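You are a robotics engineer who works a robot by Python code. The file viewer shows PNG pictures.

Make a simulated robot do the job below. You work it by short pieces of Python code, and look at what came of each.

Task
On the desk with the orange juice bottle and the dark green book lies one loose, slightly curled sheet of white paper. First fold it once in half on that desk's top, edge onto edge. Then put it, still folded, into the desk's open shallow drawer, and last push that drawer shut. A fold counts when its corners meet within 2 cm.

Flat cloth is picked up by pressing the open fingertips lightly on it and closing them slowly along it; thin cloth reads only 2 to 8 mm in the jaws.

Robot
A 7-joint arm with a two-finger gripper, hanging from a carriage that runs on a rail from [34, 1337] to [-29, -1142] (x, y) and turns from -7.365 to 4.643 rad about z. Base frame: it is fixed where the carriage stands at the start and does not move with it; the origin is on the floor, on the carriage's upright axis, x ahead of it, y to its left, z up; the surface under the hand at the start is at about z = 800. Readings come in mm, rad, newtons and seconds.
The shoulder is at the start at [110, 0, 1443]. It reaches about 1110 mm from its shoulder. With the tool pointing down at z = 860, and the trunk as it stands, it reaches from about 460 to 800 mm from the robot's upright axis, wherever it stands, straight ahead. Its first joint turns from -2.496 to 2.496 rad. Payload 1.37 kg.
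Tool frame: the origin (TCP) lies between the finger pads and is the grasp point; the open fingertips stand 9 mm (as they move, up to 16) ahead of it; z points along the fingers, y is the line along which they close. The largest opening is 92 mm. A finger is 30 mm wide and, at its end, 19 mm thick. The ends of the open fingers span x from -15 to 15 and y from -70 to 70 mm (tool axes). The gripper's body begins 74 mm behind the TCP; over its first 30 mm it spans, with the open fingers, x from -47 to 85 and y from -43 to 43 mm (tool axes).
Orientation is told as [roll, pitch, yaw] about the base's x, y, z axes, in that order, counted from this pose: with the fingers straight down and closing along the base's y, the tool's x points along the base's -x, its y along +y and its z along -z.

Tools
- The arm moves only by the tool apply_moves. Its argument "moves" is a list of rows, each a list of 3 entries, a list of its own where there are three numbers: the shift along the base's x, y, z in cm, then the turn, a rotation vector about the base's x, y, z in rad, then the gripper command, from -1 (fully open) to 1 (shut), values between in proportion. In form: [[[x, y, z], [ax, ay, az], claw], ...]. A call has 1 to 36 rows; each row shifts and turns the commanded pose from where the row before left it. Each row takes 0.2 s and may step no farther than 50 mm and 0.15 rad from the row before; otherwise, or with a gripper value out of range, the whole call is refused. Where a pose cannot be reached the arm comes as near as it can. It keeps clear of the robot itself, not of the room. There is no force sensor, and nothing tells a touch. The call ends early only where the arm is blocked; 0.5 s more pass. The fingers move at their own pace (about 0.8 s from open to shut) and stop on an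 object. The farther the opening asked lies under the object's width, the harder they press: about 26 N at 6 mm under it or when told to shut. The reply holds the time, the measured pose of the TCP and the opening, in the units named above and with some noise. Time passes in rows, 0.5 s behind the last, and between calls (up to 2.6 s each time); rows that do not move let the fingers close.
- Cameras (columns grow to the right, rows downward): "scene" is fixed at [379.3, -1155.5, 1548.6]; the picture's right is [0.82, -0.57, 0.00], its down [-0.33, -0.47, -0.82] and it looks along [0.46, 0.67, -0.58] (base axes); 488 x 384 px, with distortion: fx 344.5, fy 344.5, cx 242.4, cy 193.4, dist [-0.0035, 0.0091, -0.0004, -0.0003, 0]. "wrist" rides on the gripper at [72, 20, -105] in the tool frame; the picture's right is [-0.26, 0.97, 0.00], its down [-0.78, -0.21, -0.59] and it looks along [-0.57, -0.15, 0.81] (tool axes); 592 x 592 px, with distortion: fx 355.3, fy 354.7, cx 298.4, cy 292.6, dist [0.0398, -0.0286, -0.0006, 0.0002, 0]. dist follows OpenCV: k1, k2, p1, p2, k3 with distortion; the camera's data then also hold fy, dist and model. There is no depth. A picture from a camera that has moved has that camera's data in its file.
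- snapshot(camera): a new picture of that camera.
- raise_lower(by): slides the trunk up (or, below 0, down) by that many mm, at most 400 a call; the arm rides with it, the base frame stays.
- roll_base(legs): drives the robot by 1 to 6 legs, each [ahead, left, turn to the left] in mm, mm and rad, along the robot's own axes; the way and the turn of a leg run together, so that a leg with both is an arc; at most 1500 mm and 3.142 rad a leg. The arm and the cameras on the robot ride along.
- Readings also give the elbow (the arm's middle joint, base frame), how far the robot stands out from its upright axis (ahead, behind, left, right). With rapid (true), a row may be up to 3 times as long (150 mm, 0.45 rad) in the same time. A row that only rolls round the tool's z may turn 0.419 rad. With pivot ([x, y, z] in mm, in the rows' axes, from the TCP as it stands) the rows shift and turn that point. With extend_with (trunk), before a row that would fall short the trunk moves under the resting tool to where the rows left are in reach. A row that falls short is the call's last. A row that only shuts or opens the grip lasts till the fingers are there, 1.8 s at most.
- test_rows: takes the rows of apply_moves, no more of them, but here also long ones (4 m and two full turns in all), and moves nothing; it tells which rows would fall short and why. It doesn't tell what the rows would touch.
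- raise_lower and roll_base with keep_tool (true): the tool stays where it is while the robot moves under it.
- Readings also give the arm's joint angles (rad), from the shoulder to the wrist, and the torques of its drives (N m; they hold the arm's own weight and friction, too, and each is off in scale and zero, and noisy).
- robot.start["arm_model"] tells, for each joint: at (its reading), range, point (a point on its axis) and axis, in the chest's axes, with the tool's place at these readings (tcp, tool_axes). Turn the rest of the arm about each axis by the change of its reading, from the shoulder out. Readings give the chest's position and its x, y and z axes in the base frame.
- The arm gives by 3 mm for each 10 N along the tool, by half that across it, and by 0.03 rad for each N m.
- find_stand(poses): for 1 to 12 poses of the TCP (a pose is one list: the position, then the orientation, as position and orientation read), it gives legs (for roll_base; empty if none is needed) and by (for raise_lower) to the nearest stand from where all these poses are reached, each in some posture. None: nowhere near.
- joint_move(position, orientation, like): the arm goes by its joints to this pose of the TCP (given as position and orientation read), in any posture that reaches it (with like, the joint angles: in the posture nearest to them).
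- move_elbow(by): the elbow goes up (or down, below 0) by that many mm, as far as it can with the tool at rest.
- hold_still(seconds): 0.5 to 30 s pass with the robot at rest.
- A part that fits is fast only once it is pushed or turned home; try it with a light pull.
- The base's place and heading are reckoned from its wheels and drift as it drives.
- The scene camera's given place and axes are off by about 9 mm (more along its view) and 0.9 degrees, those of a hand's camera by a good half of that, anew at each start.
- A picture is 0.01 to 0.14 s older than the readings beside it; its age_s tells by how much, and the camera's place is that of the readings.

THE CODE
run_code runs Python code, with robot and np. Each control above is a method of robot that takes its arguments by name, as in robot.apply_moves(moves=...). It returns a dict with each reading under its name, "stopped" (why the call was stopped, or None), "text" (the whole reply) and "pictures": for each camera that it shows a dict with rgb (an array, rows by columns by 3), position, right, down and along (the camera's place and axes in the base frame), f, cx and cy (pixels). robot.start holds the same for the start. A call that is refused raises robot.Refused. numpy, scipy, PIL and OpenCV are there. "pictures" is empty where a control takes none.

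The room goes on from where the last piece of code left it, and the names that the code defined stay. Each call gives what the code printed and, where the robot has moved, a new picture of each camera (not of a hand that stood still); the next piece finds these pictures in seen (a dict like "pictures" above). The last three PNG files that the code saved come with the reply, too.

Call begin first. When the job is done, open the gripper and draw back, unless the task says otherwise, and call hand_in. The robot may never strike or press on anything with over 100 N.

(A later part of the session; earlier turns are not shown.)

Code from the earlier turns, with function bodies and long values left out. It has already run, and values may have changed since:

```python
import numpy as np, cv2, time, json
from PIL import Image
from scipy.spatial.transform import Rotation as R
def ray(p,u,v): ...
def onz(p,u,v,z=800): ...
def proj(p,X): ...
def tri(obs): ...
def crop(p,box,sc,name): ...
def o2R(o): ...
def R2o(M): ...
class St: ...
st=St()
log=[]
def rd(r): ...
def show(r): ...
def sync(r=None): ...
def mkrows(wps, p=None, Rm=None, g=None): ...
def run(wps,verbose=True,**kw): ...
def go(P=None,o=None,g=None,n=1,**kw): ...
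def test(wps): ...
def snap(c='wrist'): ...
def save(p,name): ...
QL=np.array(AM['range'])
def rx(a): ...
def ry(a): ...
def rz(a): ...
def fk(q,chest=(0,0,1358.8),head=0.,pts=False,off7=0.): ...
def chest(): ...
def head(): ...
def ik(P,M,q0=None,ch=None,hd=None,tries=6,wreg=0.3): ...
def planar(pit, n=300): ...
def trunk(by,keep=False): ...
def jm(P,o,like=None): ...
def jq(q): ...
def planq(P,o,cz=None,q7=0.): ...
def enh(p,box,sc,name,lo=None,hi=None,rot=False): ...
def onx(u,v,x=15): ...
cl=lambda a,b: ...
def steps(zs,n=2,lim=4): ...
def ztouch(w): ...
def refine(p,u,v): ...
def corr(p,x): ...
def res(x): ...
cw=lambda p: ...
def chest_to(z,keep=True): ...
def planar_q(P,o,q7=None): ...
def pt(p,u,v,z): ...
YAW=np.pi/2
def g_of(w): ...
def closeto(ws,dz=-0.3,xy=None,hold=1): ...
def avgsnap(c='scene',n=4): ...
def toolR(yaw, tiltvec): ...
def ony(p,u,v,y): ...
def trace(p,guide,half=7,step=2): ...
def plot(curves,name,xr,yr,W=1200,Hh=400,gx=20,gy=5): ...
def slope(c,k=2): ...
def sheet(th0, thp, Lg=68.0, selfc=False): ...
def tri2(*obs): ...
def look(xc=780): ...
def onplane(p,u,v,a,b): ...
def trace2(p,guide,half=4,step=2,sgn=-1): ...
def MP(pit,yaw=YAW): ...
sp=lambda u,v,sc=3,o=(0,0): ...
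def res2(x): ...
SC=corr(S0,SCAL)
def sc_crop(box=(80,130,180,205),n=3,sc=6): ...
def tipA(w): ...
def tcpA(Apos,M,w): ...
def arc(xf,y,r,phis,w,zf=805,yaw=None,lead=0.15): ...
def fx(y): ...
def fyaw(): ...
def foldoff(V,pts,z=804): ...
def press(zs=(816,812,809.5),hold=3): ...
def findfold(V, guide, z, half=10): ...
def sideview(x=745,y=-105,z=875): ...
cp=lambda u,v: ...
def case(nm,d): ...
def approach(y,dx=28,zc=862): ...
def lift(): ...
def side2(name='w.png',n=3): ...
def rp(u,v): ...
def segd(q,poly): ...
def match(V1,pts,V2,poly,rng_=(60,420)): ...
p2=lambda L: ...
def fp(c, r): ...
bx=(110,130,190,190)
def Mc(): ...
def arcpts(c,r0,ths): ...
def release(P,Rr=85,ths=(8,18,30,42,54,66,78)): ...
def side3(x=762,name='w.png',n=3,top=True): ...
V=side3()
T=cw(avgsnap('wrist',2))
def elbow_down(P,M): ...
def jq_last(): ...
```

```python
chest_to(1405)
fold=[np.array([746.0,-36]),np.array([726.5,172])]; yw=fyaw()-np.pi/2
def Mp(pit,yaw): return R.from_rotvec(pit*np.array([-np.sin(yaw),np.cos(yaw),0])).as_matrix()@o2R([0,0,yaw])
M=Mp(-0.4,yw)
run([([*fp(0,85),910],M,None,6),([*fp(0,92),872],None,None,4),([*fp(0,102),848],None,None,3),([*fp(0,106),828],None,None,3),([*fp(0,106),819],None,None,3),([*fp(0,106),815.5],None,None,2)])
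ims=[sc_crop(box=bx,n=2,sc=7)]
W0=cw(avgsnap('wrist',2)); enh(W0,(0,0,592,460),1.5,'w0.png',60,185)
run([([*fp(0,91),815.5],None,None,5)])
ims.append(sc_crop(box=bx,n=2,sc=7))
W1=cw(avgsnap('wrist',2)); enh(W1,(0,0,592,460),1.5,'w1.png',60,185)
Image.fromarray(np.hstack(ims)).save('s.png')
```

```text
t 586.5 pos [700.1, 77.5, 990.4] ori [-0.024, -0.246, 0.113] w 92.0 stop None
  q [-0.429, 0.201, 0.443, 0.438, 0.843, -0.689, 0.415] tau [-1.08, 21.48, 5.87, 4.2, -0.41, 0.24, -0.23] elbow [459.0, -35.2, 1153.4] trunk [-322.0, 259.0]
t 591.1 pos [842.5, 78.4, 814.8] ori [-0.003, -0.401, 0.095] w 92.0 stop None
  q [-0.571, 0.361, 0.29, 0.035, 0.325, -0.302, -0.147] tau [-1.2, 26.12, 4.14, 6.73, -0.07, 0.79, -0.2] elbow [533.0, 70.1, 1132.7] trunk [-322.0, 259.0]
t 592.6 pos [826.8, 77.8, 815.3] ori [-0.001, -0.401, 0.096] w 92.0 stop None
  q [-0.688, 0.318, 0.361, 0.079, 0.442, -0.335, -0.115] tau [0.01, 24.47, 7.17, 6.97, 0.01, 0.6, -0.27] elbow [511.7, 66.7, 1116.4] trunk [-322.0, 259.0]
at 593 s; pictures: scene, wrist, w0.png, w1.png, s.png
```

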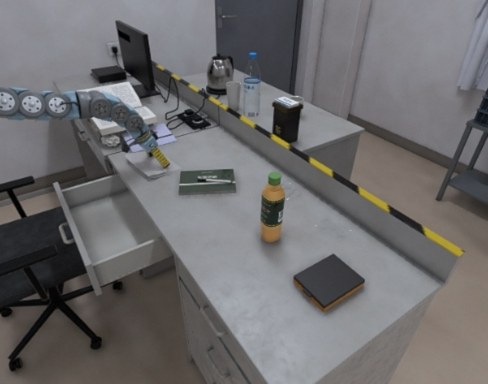

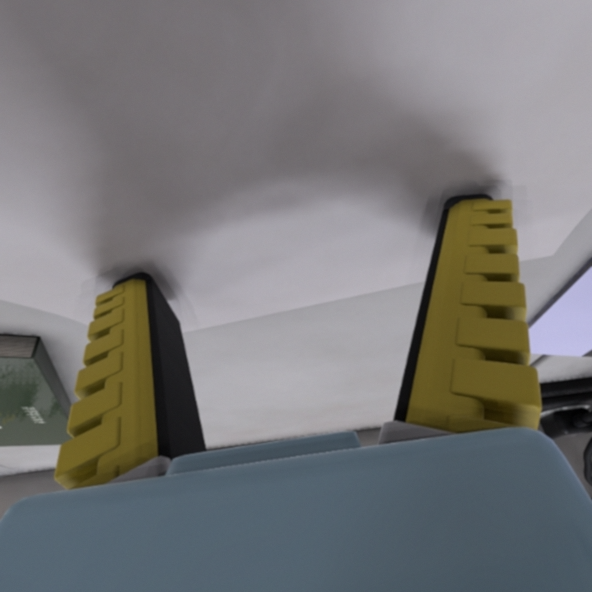

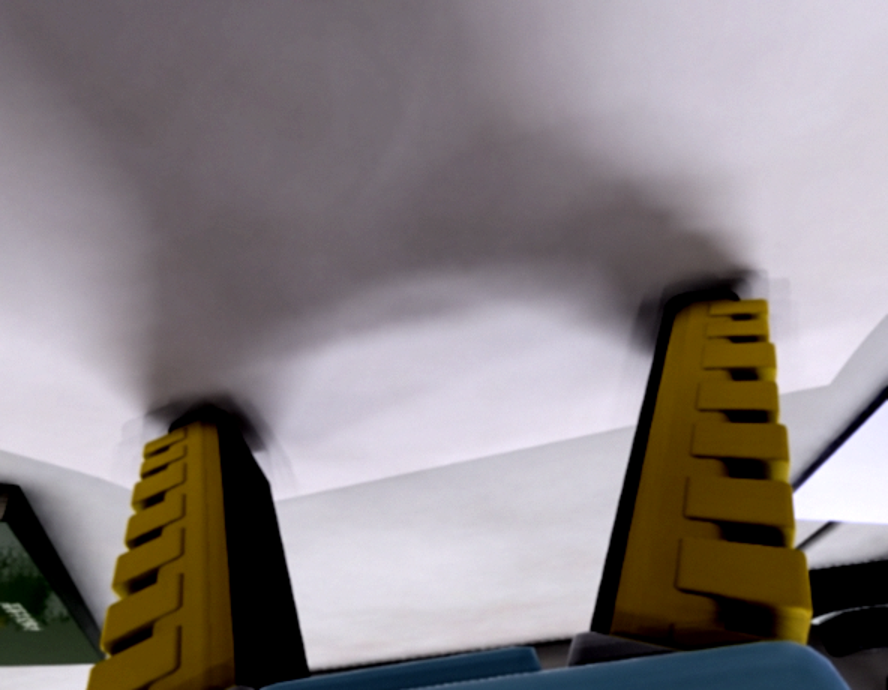

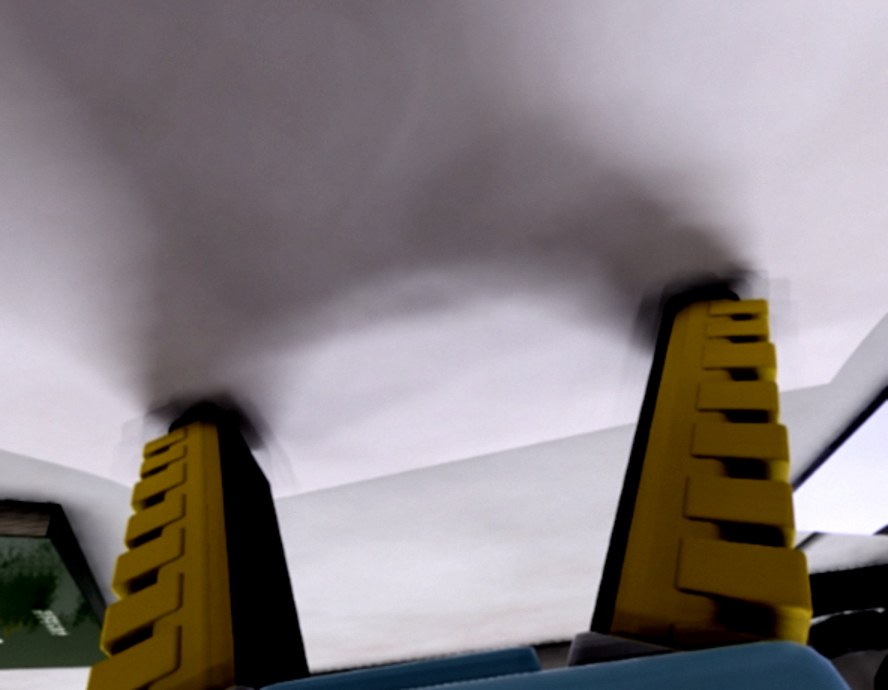

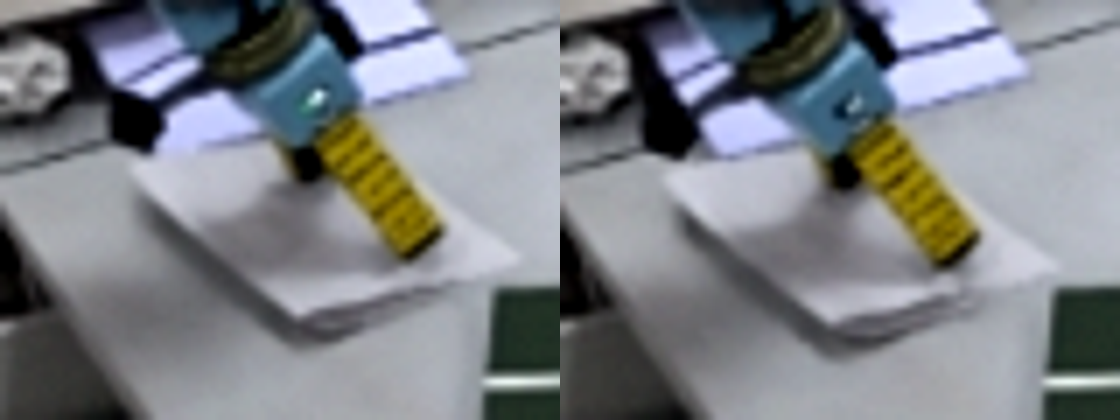

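```python
run([([727,66,815.5],Mp(-0.4,-0.025),None,22)])
ims=[sc_crop(box=(100,135,180,195),n=2,sc=7)]
run([([727,66,822],None,None,4),([726,66,832],None,None,5),([723,66,848],None,None,5),([716,66,868],None,None,5),([700,66,900],None,None,5),([680,66,930],None,None,3),(None,None,None,4)])
ims.append(sc_crop(box=(100,135,180,195),n=2,sc=7))
Image.fromarray(np.hstack(ims)).save('s.png')
go([640,66,960],Mp(-0.25,-0.025),n=4)
T=cw(avgsnap('wrist',2)); enh(T,(0,0,592,470),2,'w0.png',40,190)
```

```text
t 597.5 pos [725.7, 65.8, 815.4] ori [-0.001, -0.397, -0.025] w 92.0 stop None
  q [-0.717, 0.115, 0.476, 0.307, 0.705, -0.45, 0.471] tau [-0.24, 18.39, 12.51, 6.1, -0.36, 0.59, -0.15] elbow [419.2, -20.8, 1060.9] trunk [-322.0, 259.0]
t 603.7 pos [680.2, 66.8, 929.8] ori [-0.003, -0.398, -0.027] w 92.0 stop None
  q [-0.419, 0.113, 0.494, 0.476, 0.841, -0.59, 0.663] tau [0.24, 19.4, 6.34, 3.96, -0.61, 0.58, -0.19] elbow [405.1, -67.0, 1107.0] trunk [-322.0, 259.0]
t 605.1 pos [640.1, 64.7, 958.9] ori [0.0, -0.253, -0.022] w 92.0 stop None
  q [-0.349, 0.14, 0.52, 0.501, 1.061, -0.663, 0.728] tau [-0.38, 19.41, 4.77, 2.95, -0.39, 0.58, -0.16] elbow [414.6, -83.4, 1140.4] trunk [-322.0, 259.0]
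at 605 s; pictures: scene, wrist, s.png, w0.png
```

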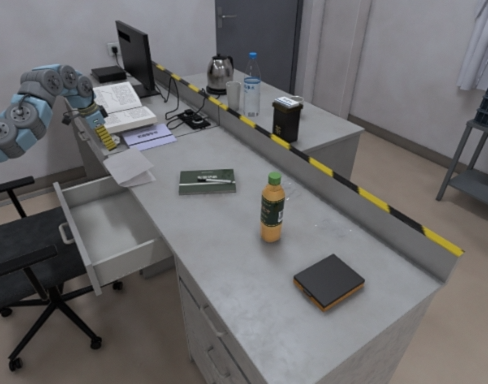

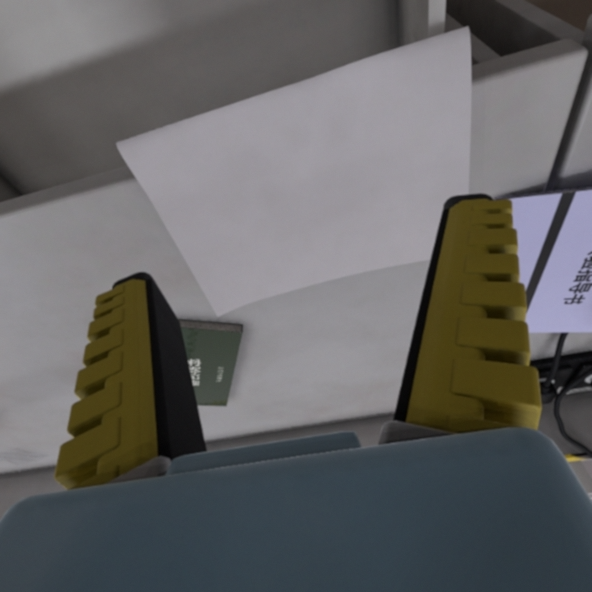

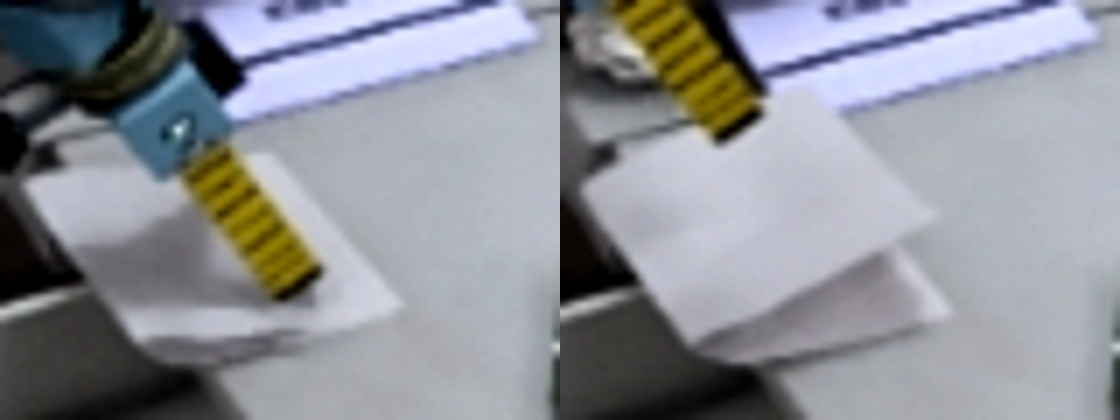

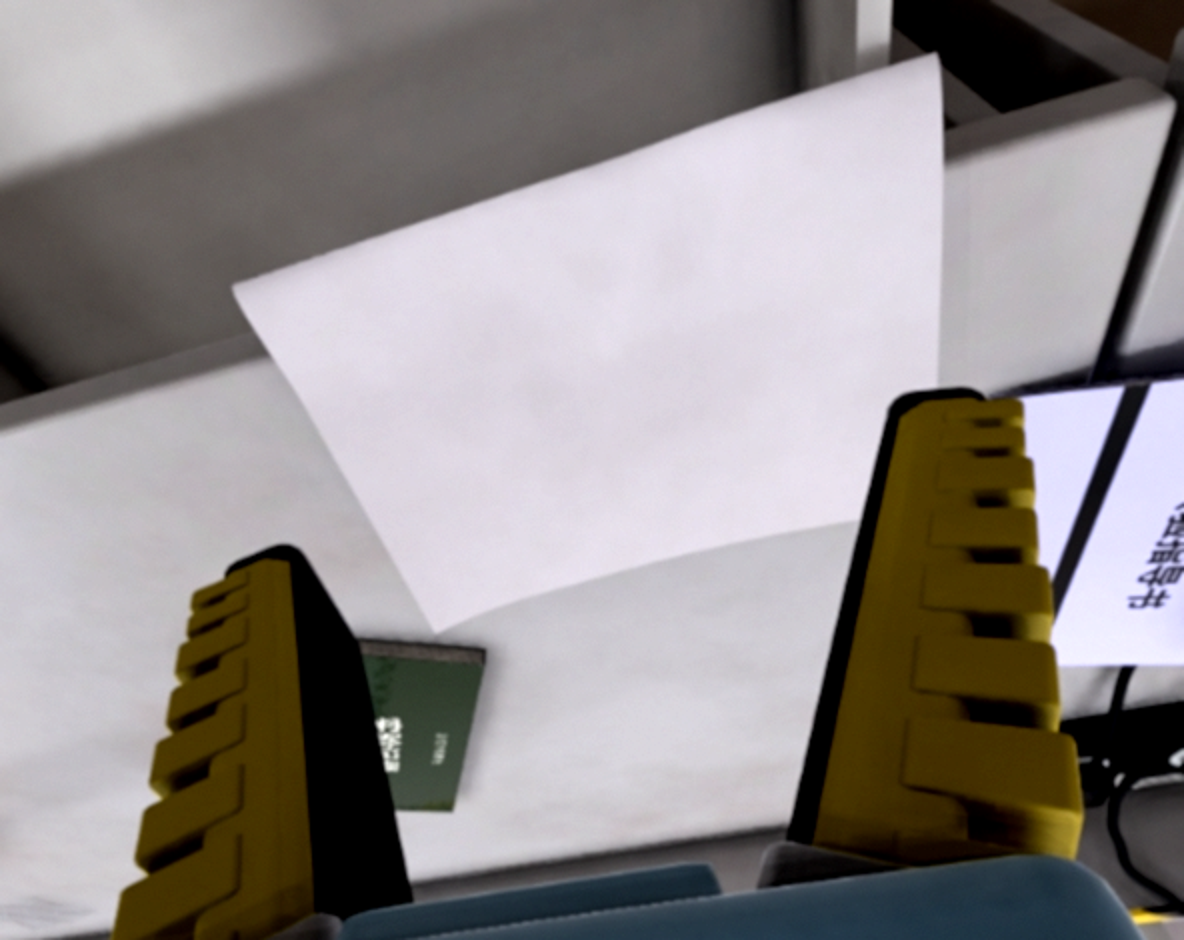

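```python
go([650,-118,935],MP(0,YAW),n=14,verbose=False)
go([655,-118,875],toolR(YAW-0.15,[0.45,0,0]),n=6)
V=avgsnap('wrist',3); enh(V,(100,150,450,450),3.4,'w.png',40,185,rot=True); V=cw(V)
```

```text
t 610.1 pos [653.5, -118.6, 873.9] ori [0.073, -0.442, 1.406] w 92.0 stop None
  q [-0.148, 0.225, 0.452, 0.234, 1.126, -0.641, -1.644] tau [0.14, 22.53, 8.62, 3.71, 0.83, -0.25, -0.17] elbow [433.4, -177.4, 1116.0] trunk [-322.0, 259.0]
at 610 s; pictures: scene, wrist, w.png
```

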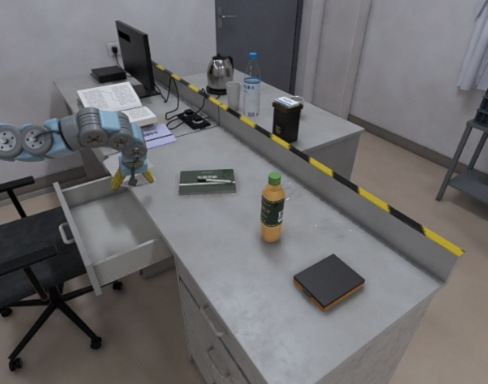

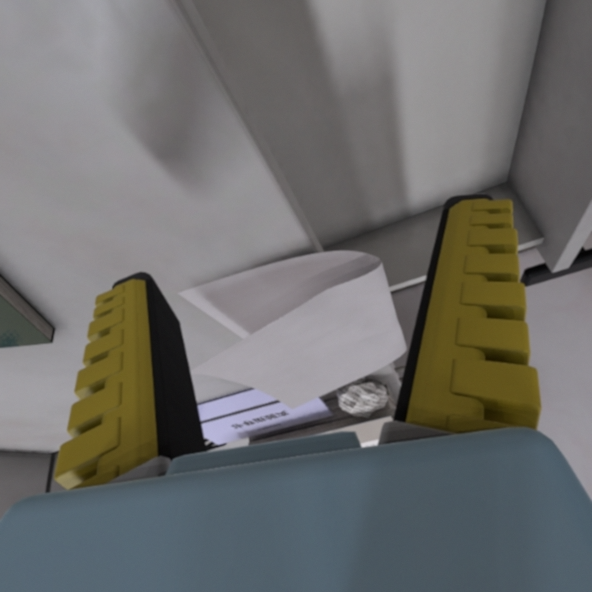

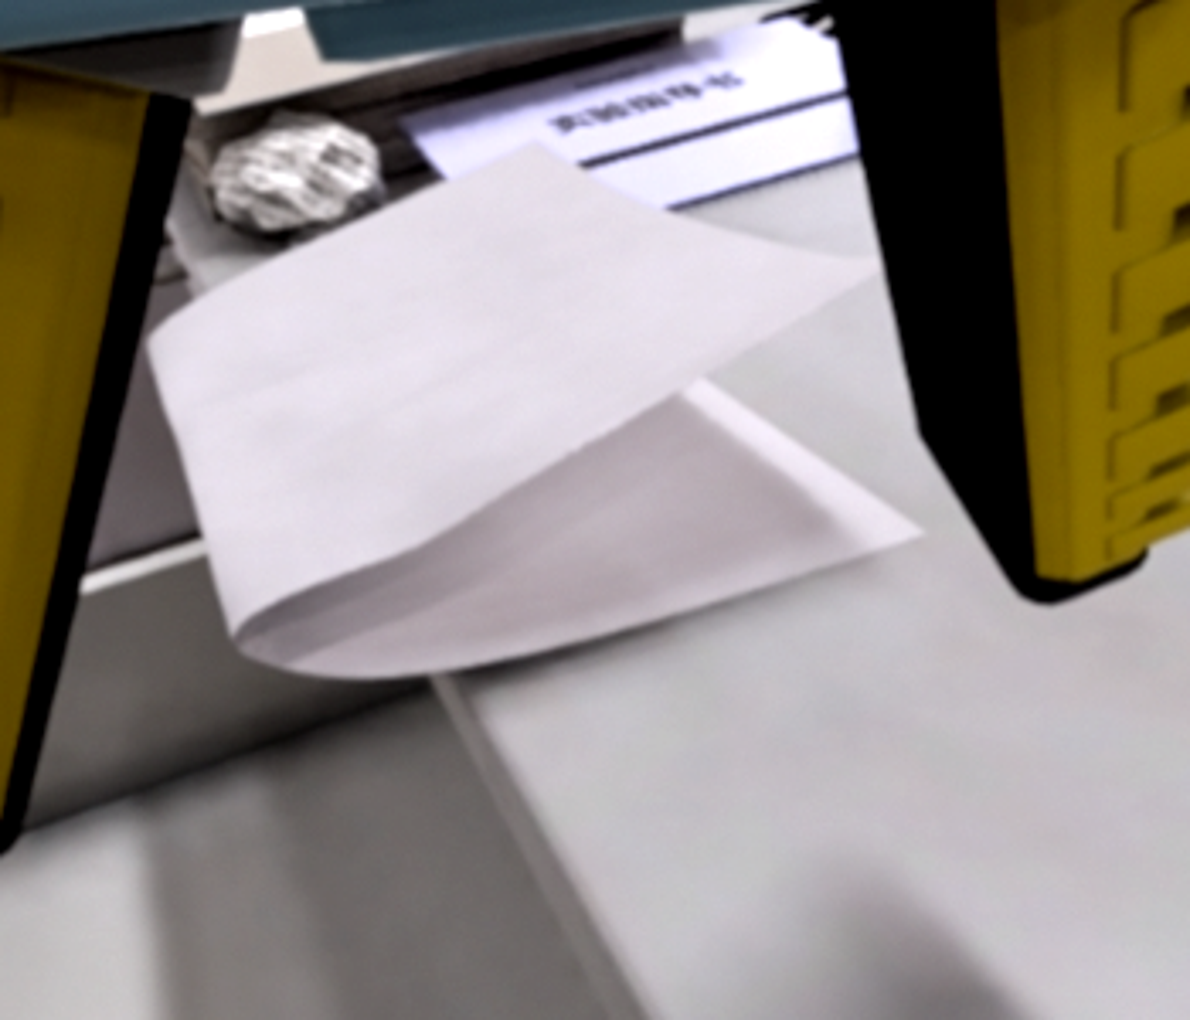

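```python
a=tri([(V,*rp(230,637)),(T,*sp(233,288,2))]); b=tri([(V,*rp(146,343)),(T,*sp(939,53,2))]); print(a,b)
print('top corner',tri([(V,*rp(885,262)),(T,*sp(437,632,2))]),'bottom corner',onz(V,*rp(925,533),801))
for u,v in [(925,533),(700,600),(560,645),(450,671),(360,679),(280,668),(230,637),(260,610),(330,577),(420,546),(560,462),(700,380),(885,262)]:
    print(ony(V,*rp(u,v),a[0][1]-1).round(0),end=' ')
print()
# reach of both roll senses
for P_,pit in [([636,70,818],-1.25),([600,70,950],-1.25),([560,70,960],-1.4)]:
    for sgn in (1,-1):
        M=MP(pit,sgn*YAW)
        q,e=ik(np.array(P_,float),M,q0=[-0.3,0.0,0.5,0.6,0.6,-0.3,-sgn*1.0],tries=1,wreg=0.02); print(P_,sgn,q.round(2),round(e,1))
print(QL)
```

```text
(array([621.527, -33.324, 827.16 ]), [0.4, 0.4]) (array([625.594, 175.183, 818.447]), [0.3, 0.3])
top corner (array([762.232, -31.693, 857.561]), [1.8, 1.8]) bottom corner [759.94 -44.5  801.  ]
[768. -34. 793.] [712. -34. 798.] [681. -34. 800.] [658. -34. 804.] [641. -34. 809.] [628. -34. 818.] [621. -34. 828.] [628. -34. 831.] [641. -34. 832.] [658. -34. 832.] [688. -34. 839.] [718. -34. 846.] [759. -34. 857.] 
[636, 70, 818] 1 [-0.72 -0.09  0.28  0.42 -0.74 -0.25 -0.07] 0.0
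[636, 70, 818] -1 [ 0.   -0.07 -0.17  0.42 -0.19 -0.07  1.42] 0.0
[600, 70, 950] 1 [-0.42 -0.12  0.4   0.59 -0.33 -0.36 -0.43] 0.0
[600, 70, 950] -1 [-0.27 -0.11 -0.14  0.58 -0.37 -0.24  1.65] 0.0
[560, 70, 960] 1 [-0.53 -0.17  0.39  0.59 -0.67 -0.36 -0.18] 0.0
[560, 70, 960] -1 [-0.31 -0.15 -0.17  0.58 -0.5  -0.14  1.75] 0.0
[[-2.461  2.461]
 [-0.419  0.646]
 [-0.628  0.628]
 [-0.297  0.646]
 [-2.862  2.862]
 [-0.681  0.681]
 [-3.002  3.002]]
at 610 s; pictures: none, as the robot has not moved
```

```python
chest_to(1420)
Mh=MP(-1.25,YAW-0.02)
go([620,-110,930],MP(0,YAW),n=6,verbose=False)
go([590,70,930],MP(-0.6,YAW),n=8,verbose=False)
go([585,70,890],Mh,n=8)
go([590,70,828],n=5)
W=cw(avgsnap('wrist',1))
```

```text
t 610.8 pos [653.1, -119.6, 874.8] ori [0.073, -0.44, 1.404] w 92.0 stop None
  q [-0.183, 0.225, 0.464, 0.22, 1.129, -0.632, -1.674] tau [-0.09, 21.74, 9.46, 4.15, 0.79, 0.03, -0.17] elbow [436.4, -175.7, 1124.0] trunk [-334.0, 247.0]
t 616.6 pos [585.8, 72.3, 889.7] ori [-1.249, -0.022, 1.561] w 92.0 stop None
  q [-0.648, -0.147, 0.363, 0.524, -0.567, -0.337, -0.145] tau [-0.36, 7.0, 4.84, 5.85, -1.52, 0.37, -0.29] elbow [196.1, -101.5, 988.5] trunk [-334.0, 247.0]
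t 618.1 pos [589.2, 68.3, 827.3] ori [-1.251, -0.024, 1.559] w 92.0 stop None
  q [-0.737, -0.127, 0.26, 0.452, -0.81, -0.281, -0.023] tau [0.37, 7.01, 5.06, 8.54, -1.31, 0.08, -0.2] elbow [187.9, -81.2, 953.8] trunk [-334.0, 247.0]
at 618 s; pictures: scene, wrist
```

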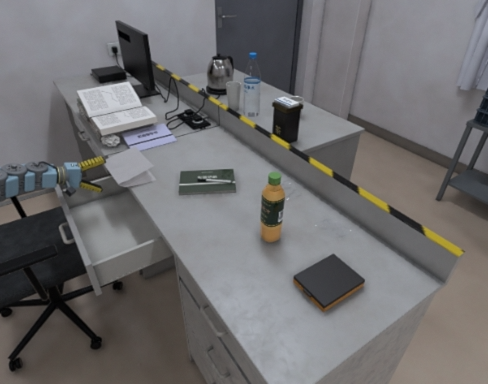

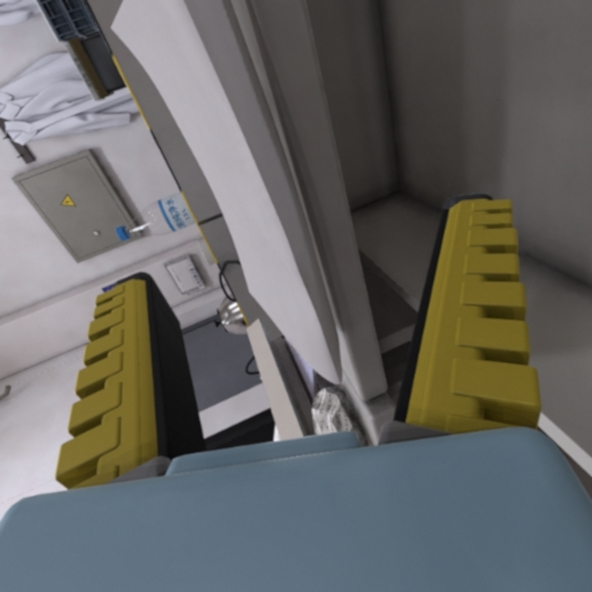

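```python
def rollM(M,a): return M@R.from_rotvec([0,0,a]).as_matrix()
def flip_path(sg):
    w=[([636,71,814],Mh,None,1),([640,71,900],None,None,1),([640,71,985],None,None,1)]
    for k in range(1,5): w.append((None,rollM(Mh,sg*np.pi*k/4),None,1))
    w+=[([700,71,940],None,None,1),([700,71,900],None,None,1),([660,71,850],None,None,1),([636,71,812],None,None,1)]
    return w
for sg in (1,-1):
    rows,_,_,_=mkrows(flip_path(sg))
    # merge to <=36 rows
    print(sg,len(rows))
    p=st.p.copy();Rm=st.R.copy();rr=[]
    for P,M,G,n in flip_path(sg):
        P=p if P is None else np.array(P,float); M=Rm if M is None else M
        rr.append([[float(a) for a in (P-p)/10],[float(a) for a in R.from_matrix(M@Rm.T).as_rotvec()],-1.]); p,Rm=P,M
    print(robot.test_rows(moves=rr)['text'][:600])
```

```text
1 36
every row is in reach
-1 36
would fall short: row 7, 8 (row 7: joint 3, 7 at its end (1 is at the shoulder); short by 1.0 mm and 0.244 rad; another posture of the arm reaches the last pose; with extend_with the robot looks for a place from which the rows are in reach)
at 618 s; pictures: scene, wrist
```

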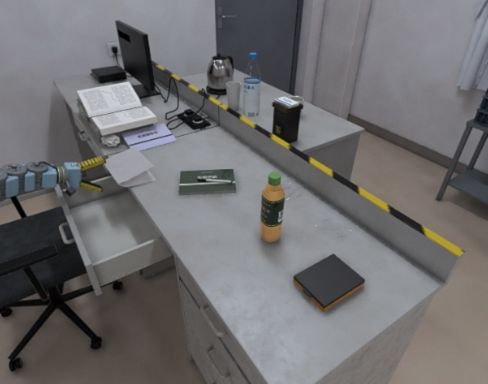

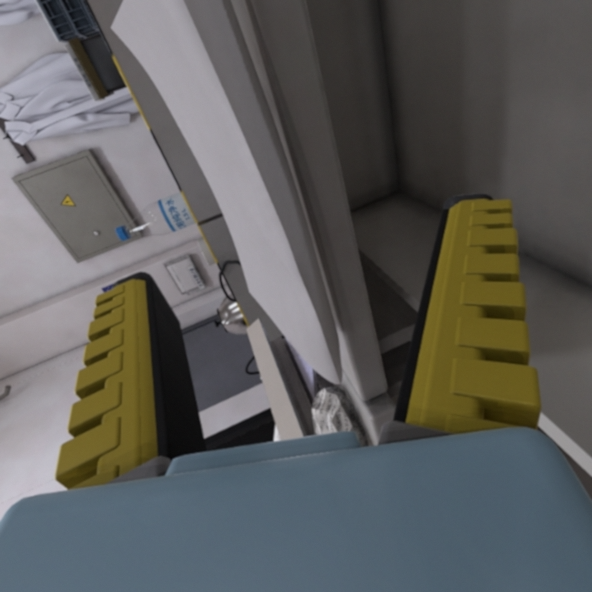

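```python
run([([636,71,819],None,None,6),(None,None,g_of(50),4),(None,None,g_of(28),4),(None,None,None,2)])
W=cw(avgsnap('wrist',1)); enh(W,(0,0,592,460),1.5,'w0.png',40,190)
run([([636,71,816],None,g_of(14),4),(None,None,None,2)])
W=cw(avgsnap('wrist',1)); enh(W,(0,0,592,460),1.5,'w1.png',40,190)
Image.fromarray(sc_crop(box=(85,135,175,200),n=2,sc=9)).save('s.png')
```

```text
t 623.4 pos [636.1, 71.4, 818.1] ori [-1.25, -0.021, 1.559] w 28.5 stop None
  q [-0.726, -0.086, 0.269, 0.407, -0.791, -0.248, -0.021] tau [-0.02, 9.27, 6.72, 7.49, -1.22, 0.13, -0.2] elbow [224.3, -61.4, 950.5] trunk [-334.0, 247.0]
t 625.6 pos [636.3, 70.6, 815.6] ori [-1.25, -0.022, 1.561] w 15.6 stop None
  q [-0.726, -0.084, 0.264, 0.403, -0.806, -0.244, -0.01] tau [-0.6, 9.41, 6.77, 7.07, -1.25, 0.07, -0.18] elbow [222.3, -61.8, 949.8] trunk [-334.0, 247.0]
at 626 s; pictures: scene, wrist, w0.png, w1.png, s.png
```

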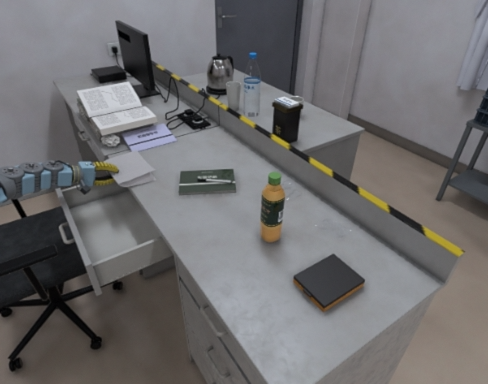

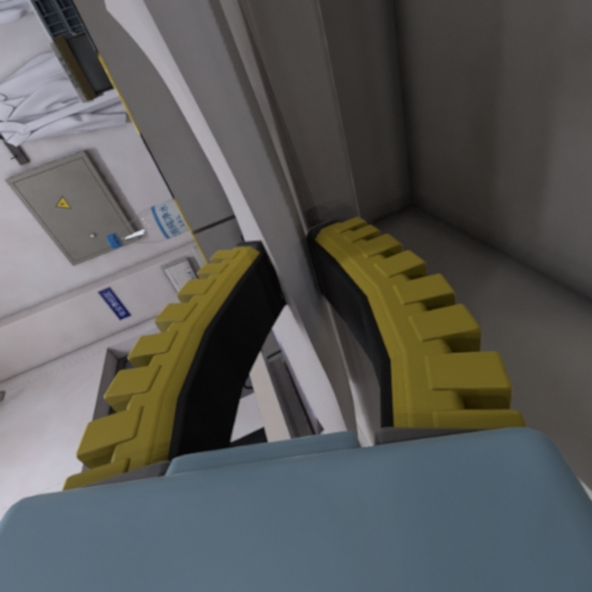

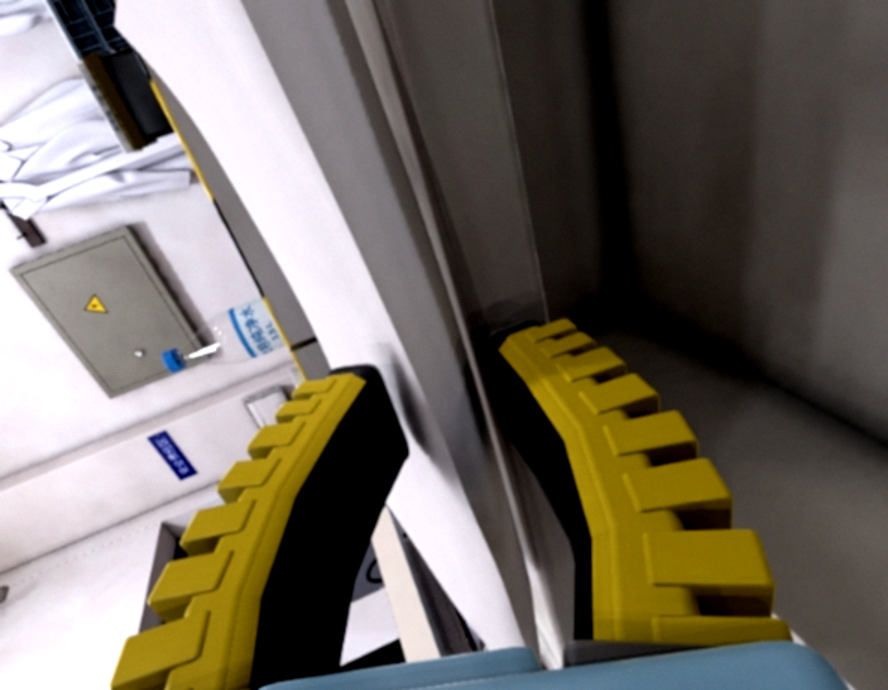

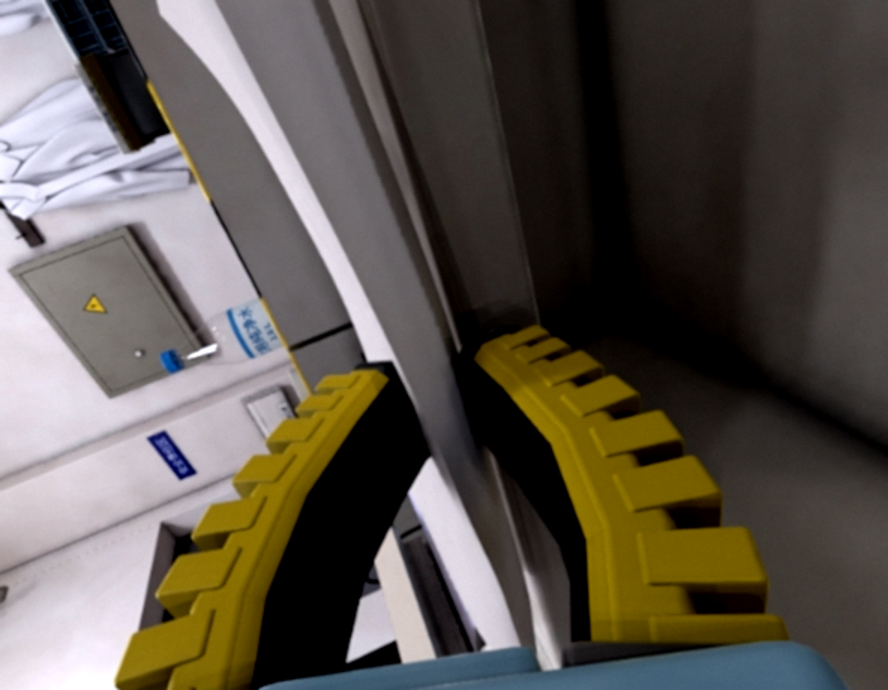

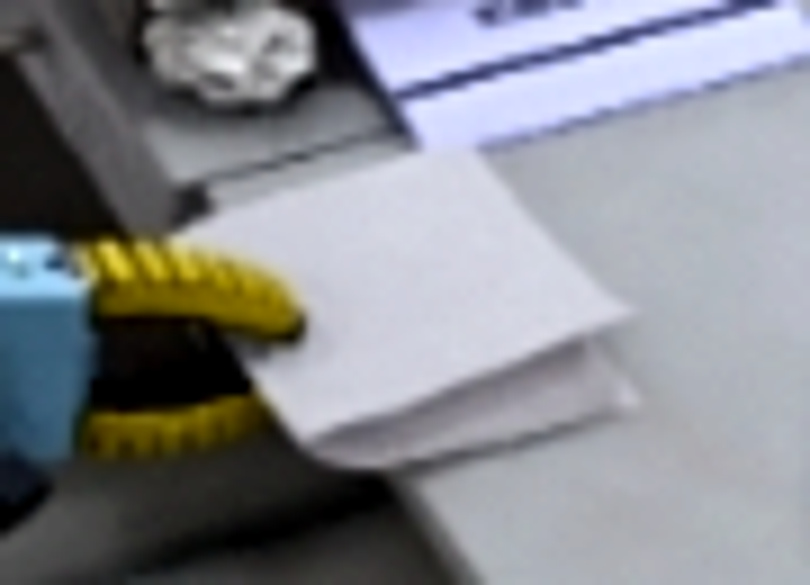

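```python
run([([637,71,814],None,g_of(4),4),(None,None,None,3)])
ims=[sc_crop(box=(85,115,175,200),n=2,sc=6)]
W=cw(avgsnap('wrist',1)); enh(W,(0,0,592,460),1.5,'w0.png',40,190)
run([([645,71,860],None,None,8)])
ims.append(sc_crop(box=(85,115,175,200),n=2,sc=6))
W=cw(avgsnap('wrist',1)); enh(W,(0,0,592,460),1.5,'w1.png',40,190)
Image.fromarray(np.hstack(ims)).save('s.png')
```

```text
t 628.9 pos [636.2, 71.2, 813.7] ori [-1.25, -0.02, 1.56] w 5.3 stop None
  q [-0.726, -0.082, 0.262, 0.4, -0.819, -0.241, 0.0] tau [-0.34, 10.62, 7.16, 7.48, -1.28, -0.09, -0.23] elbow [220.8, -61.5, 946.0] trunk [-334.0, 247.0]
t 634.4 pos [644.3, 72.1, 859.9] ori [-1.249, -0.017, 1.56] w 4.4 stop None
  q [-0.695, -0.093, 0.333, 0.447, -0.592, -0.279, -0.129] tau [0.33, 11.11, 6.78, 7.98, -1.35, 0.09, -0.17] elbow [236.2, -76.1, 972.7] trunk [-334.0, 247.0]
at 635 s; pictures: scene, wrist, w0.png, w1.png, s.png
```

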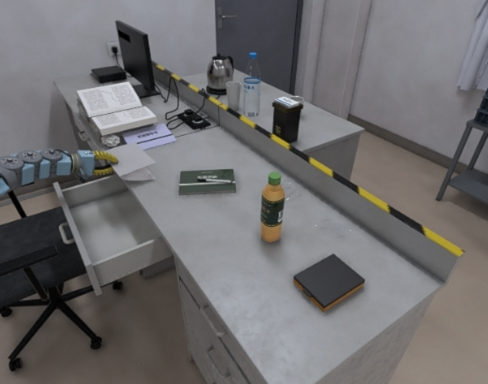

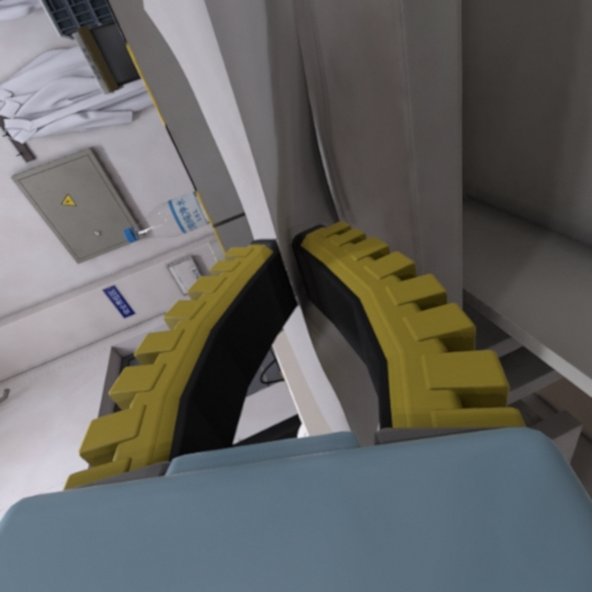

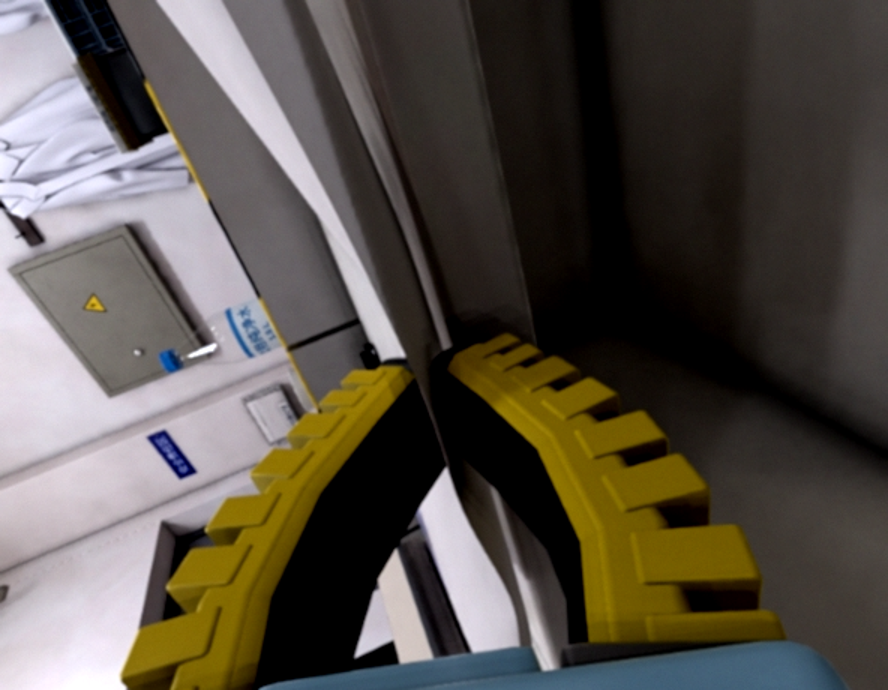

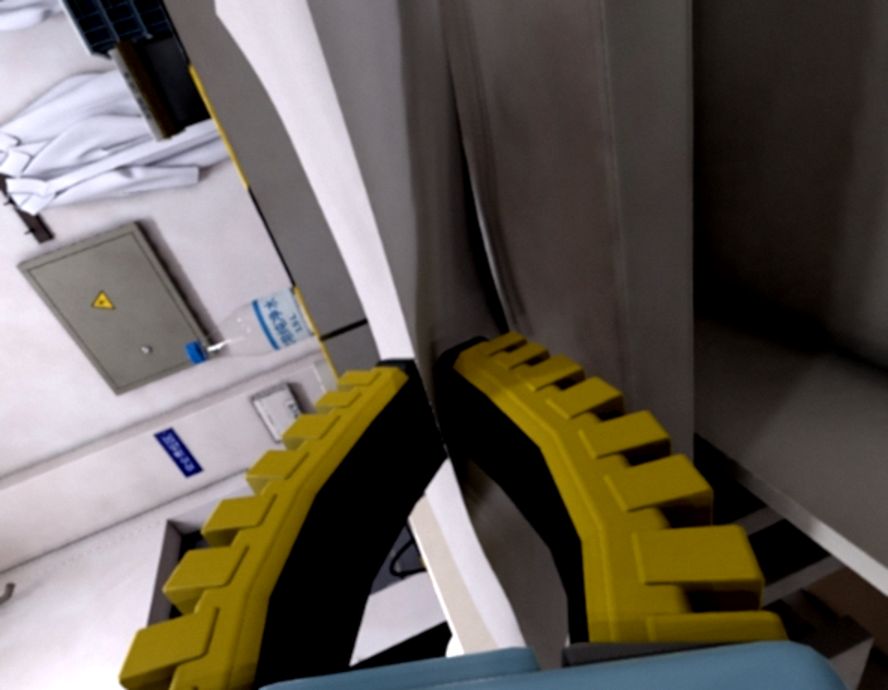

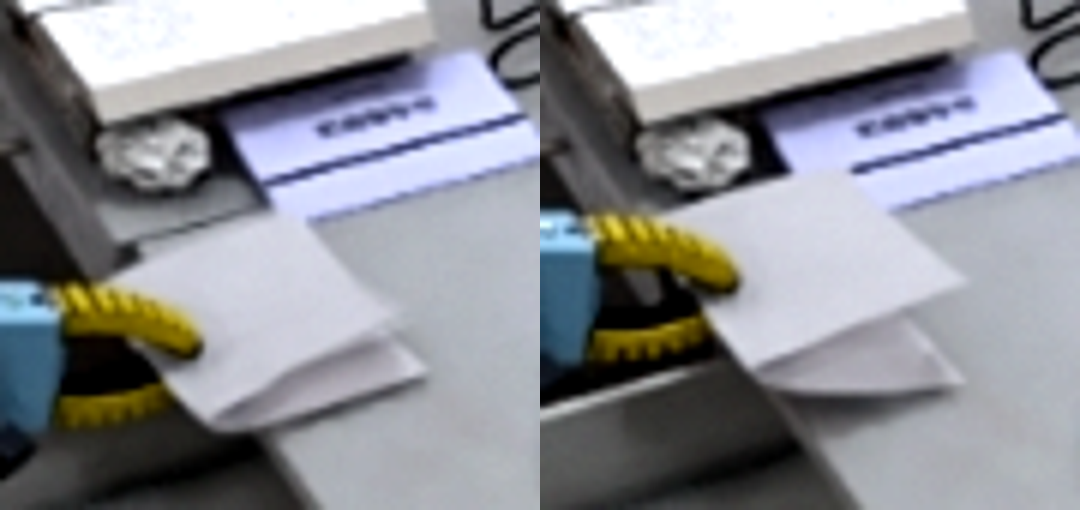

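```python
run([([690,71,905],None,None,8),([715,71,950],None,None,8)])
ims=[sc_crop(box=(95,105,185,190),n=2,sc=6)]
W=cw(avgsnap('wrist',1)); enh(W,(0,0,592,460),1.5,'w0.png',40,190)
run([([715,71,985],None,None,5),(None,None,None,10)])
ims.append(sc_crop(box=(95,105,185,190),n=2,sc=6))
W=cw(avgsnap('wrist',1)); enh(W,(0,0,592,460),1.5,'w1.png',40,190)
Image.fromarray(np.hstack(ims)).save('s.png')
```

```text
t 638.8 pos [714.3, 70.9, 949.2] ori [-1.248, -0.018, 1.561] w 4.4 stop None
  q [-0.613, -0.042, 0.48, 0.466, -0.173, -0.307, -0.298] tau [0.49, 13.3, 8.23, 5.35, -1.43, 0.32, -0.13] elbow [309.2, -82.7, 1028.8] trunk [-334.0, 247.0]
t 642.1 pos [713.8, 68.8, 983.4] ori [-1.249, -0.018, 1.561] w 4.4 stop None
  q [-0.532, -0.033, 0.508, 0.499, -0.068, -0.33, -0.367] tau [0.0, 14.56, 7.27, 4.94, -1.5, 0.57, -0.18] elbow [313.1, -87.6, 1047.5] trunk [-334.0, 247.0]
at 642 s; pictures: scene, wrist, w0.png, w1.png, s.png
```

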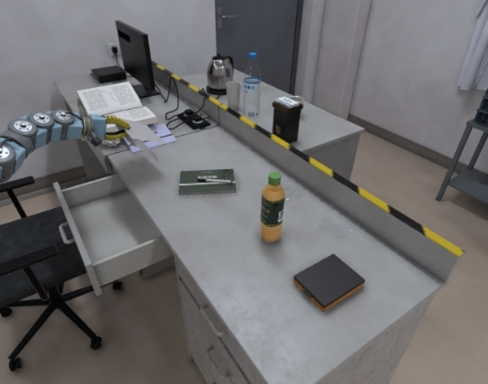

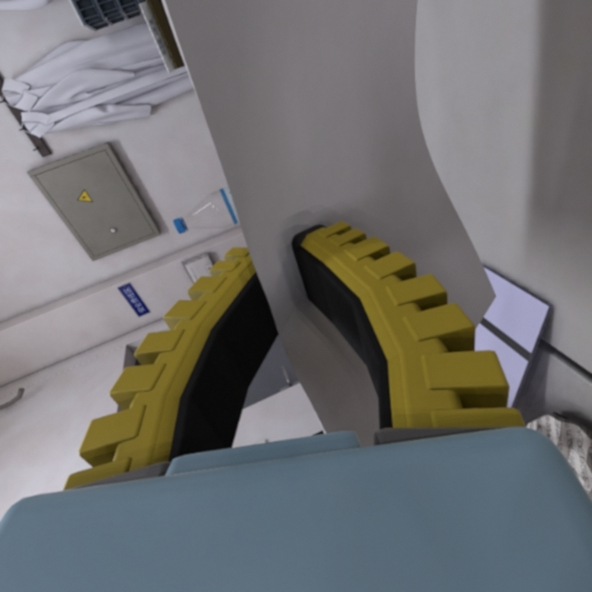

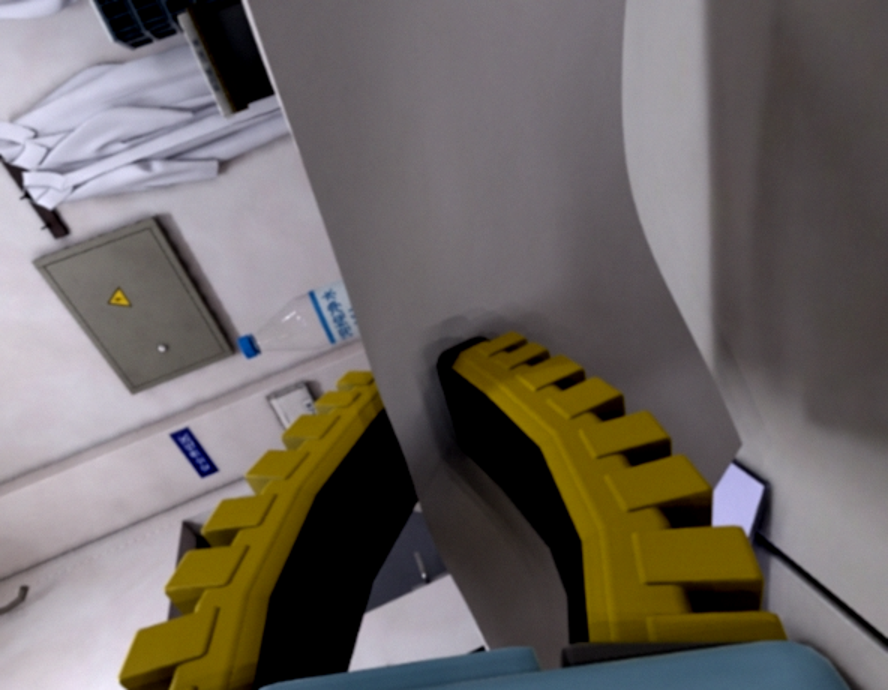

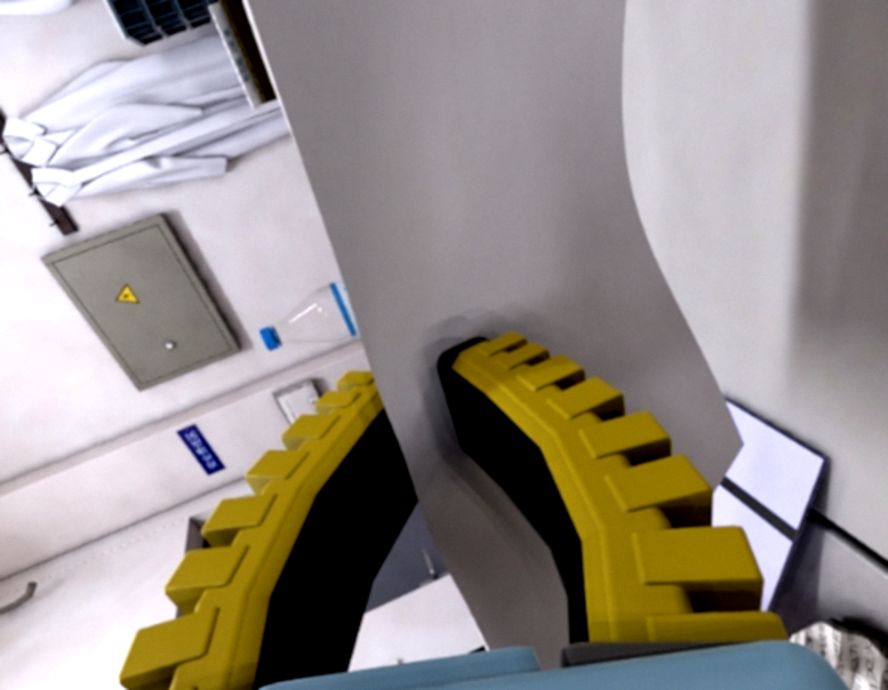

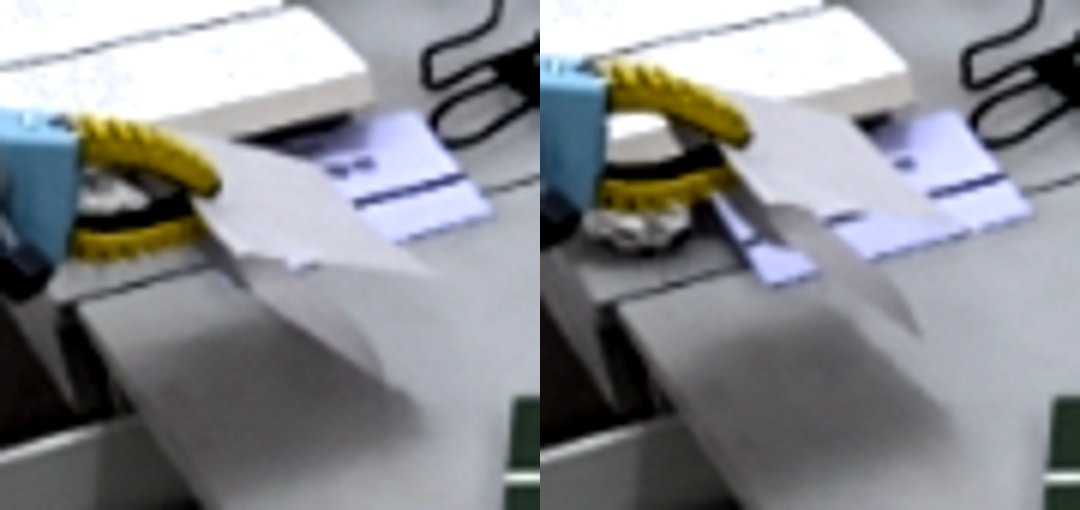

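```python
ims=[]
for k in (1,2,3,4):
    r=run([(None,rollM(Mh,np.pi*k/4),None,9)],verbose=(k==4))
    ims.append(sc_crop(box=(95,100,185,185),n=1,sc=6))
Mf=st.R.copy()
Image.fromarray(np.vstack([np.hstack(ims[:2]),np.hstack(ims[2:])])).save('s.png')
```

```text
t 652.8 pos [713.9, 69.4, 983.7] ori [1.243, 0.024, -1.578] w 4.4 stop None
  q [0.162, -0.031, -0.531, 0.485, -0.218, -0.211, 0.693] tau [-1.15, 15.45, -9.43, 4.56, 0.65, 1.1, -0.25] elbow [266.1, 163.0, 1053.9] trunk [-334.0, 247.0]
at 654 s; pictures: scene, wrist, s.png
```

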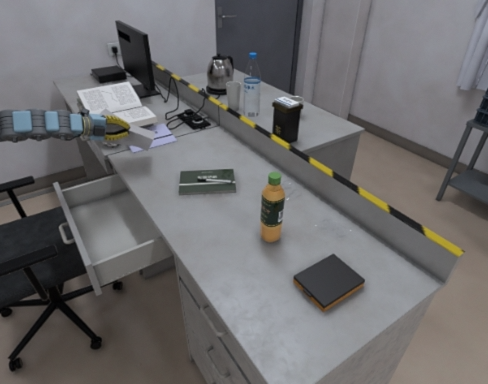

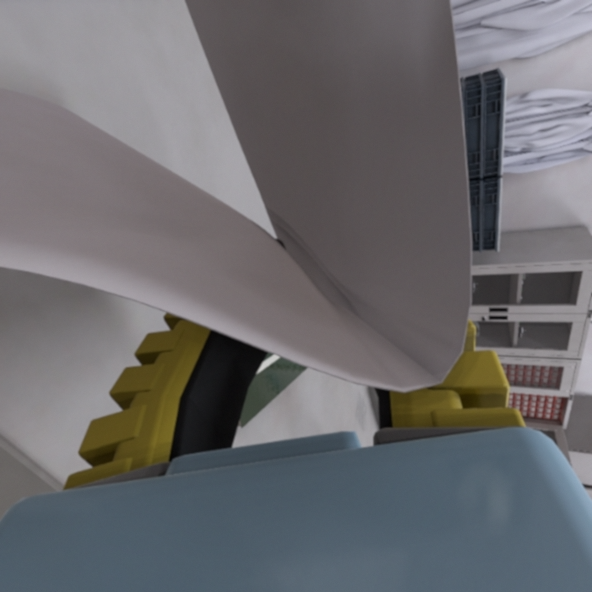

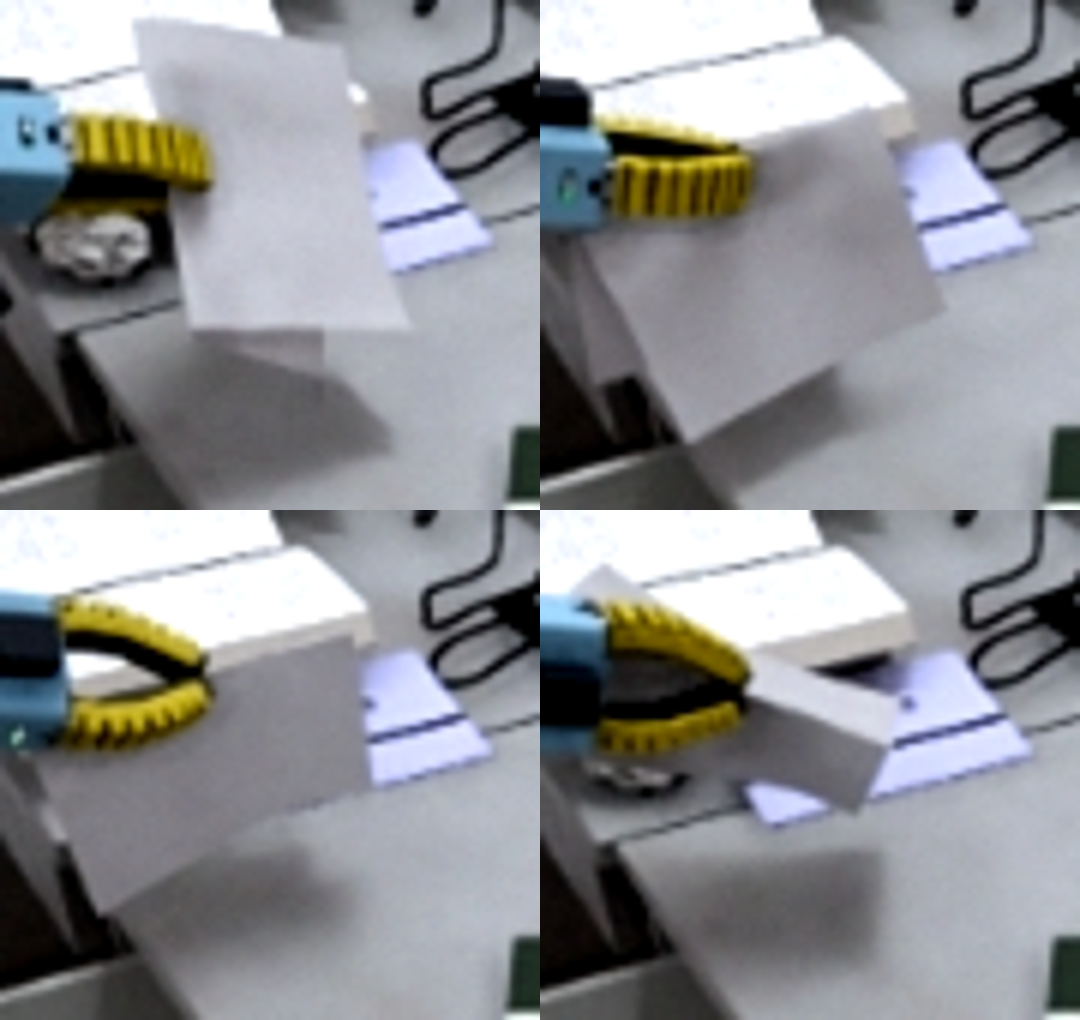

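```python
S=avgsnap('scene',6); enh(S,(80,95,170,170),12,'s.png',50,200)
W=cw(avgsnap('wrist',3)); enh(W,(0,0,592,592),1.8,'w0.png',40,190)
r=log[-1]; print(r['position'],r['orientation'])
print(proj(SC,[[714,69,984],[814,69,952],[614,69,1016],[714,200,900]]))
```

```text
[713.9, 69.4, 983.7] [1.243, 0.024, -1.578]
[[125.462 128.135]
 [151.798 129.601]
 [ 96.278 126.506]
 [118.088 135.623]]
at 654 s; pictures: s.png, w0.png
```

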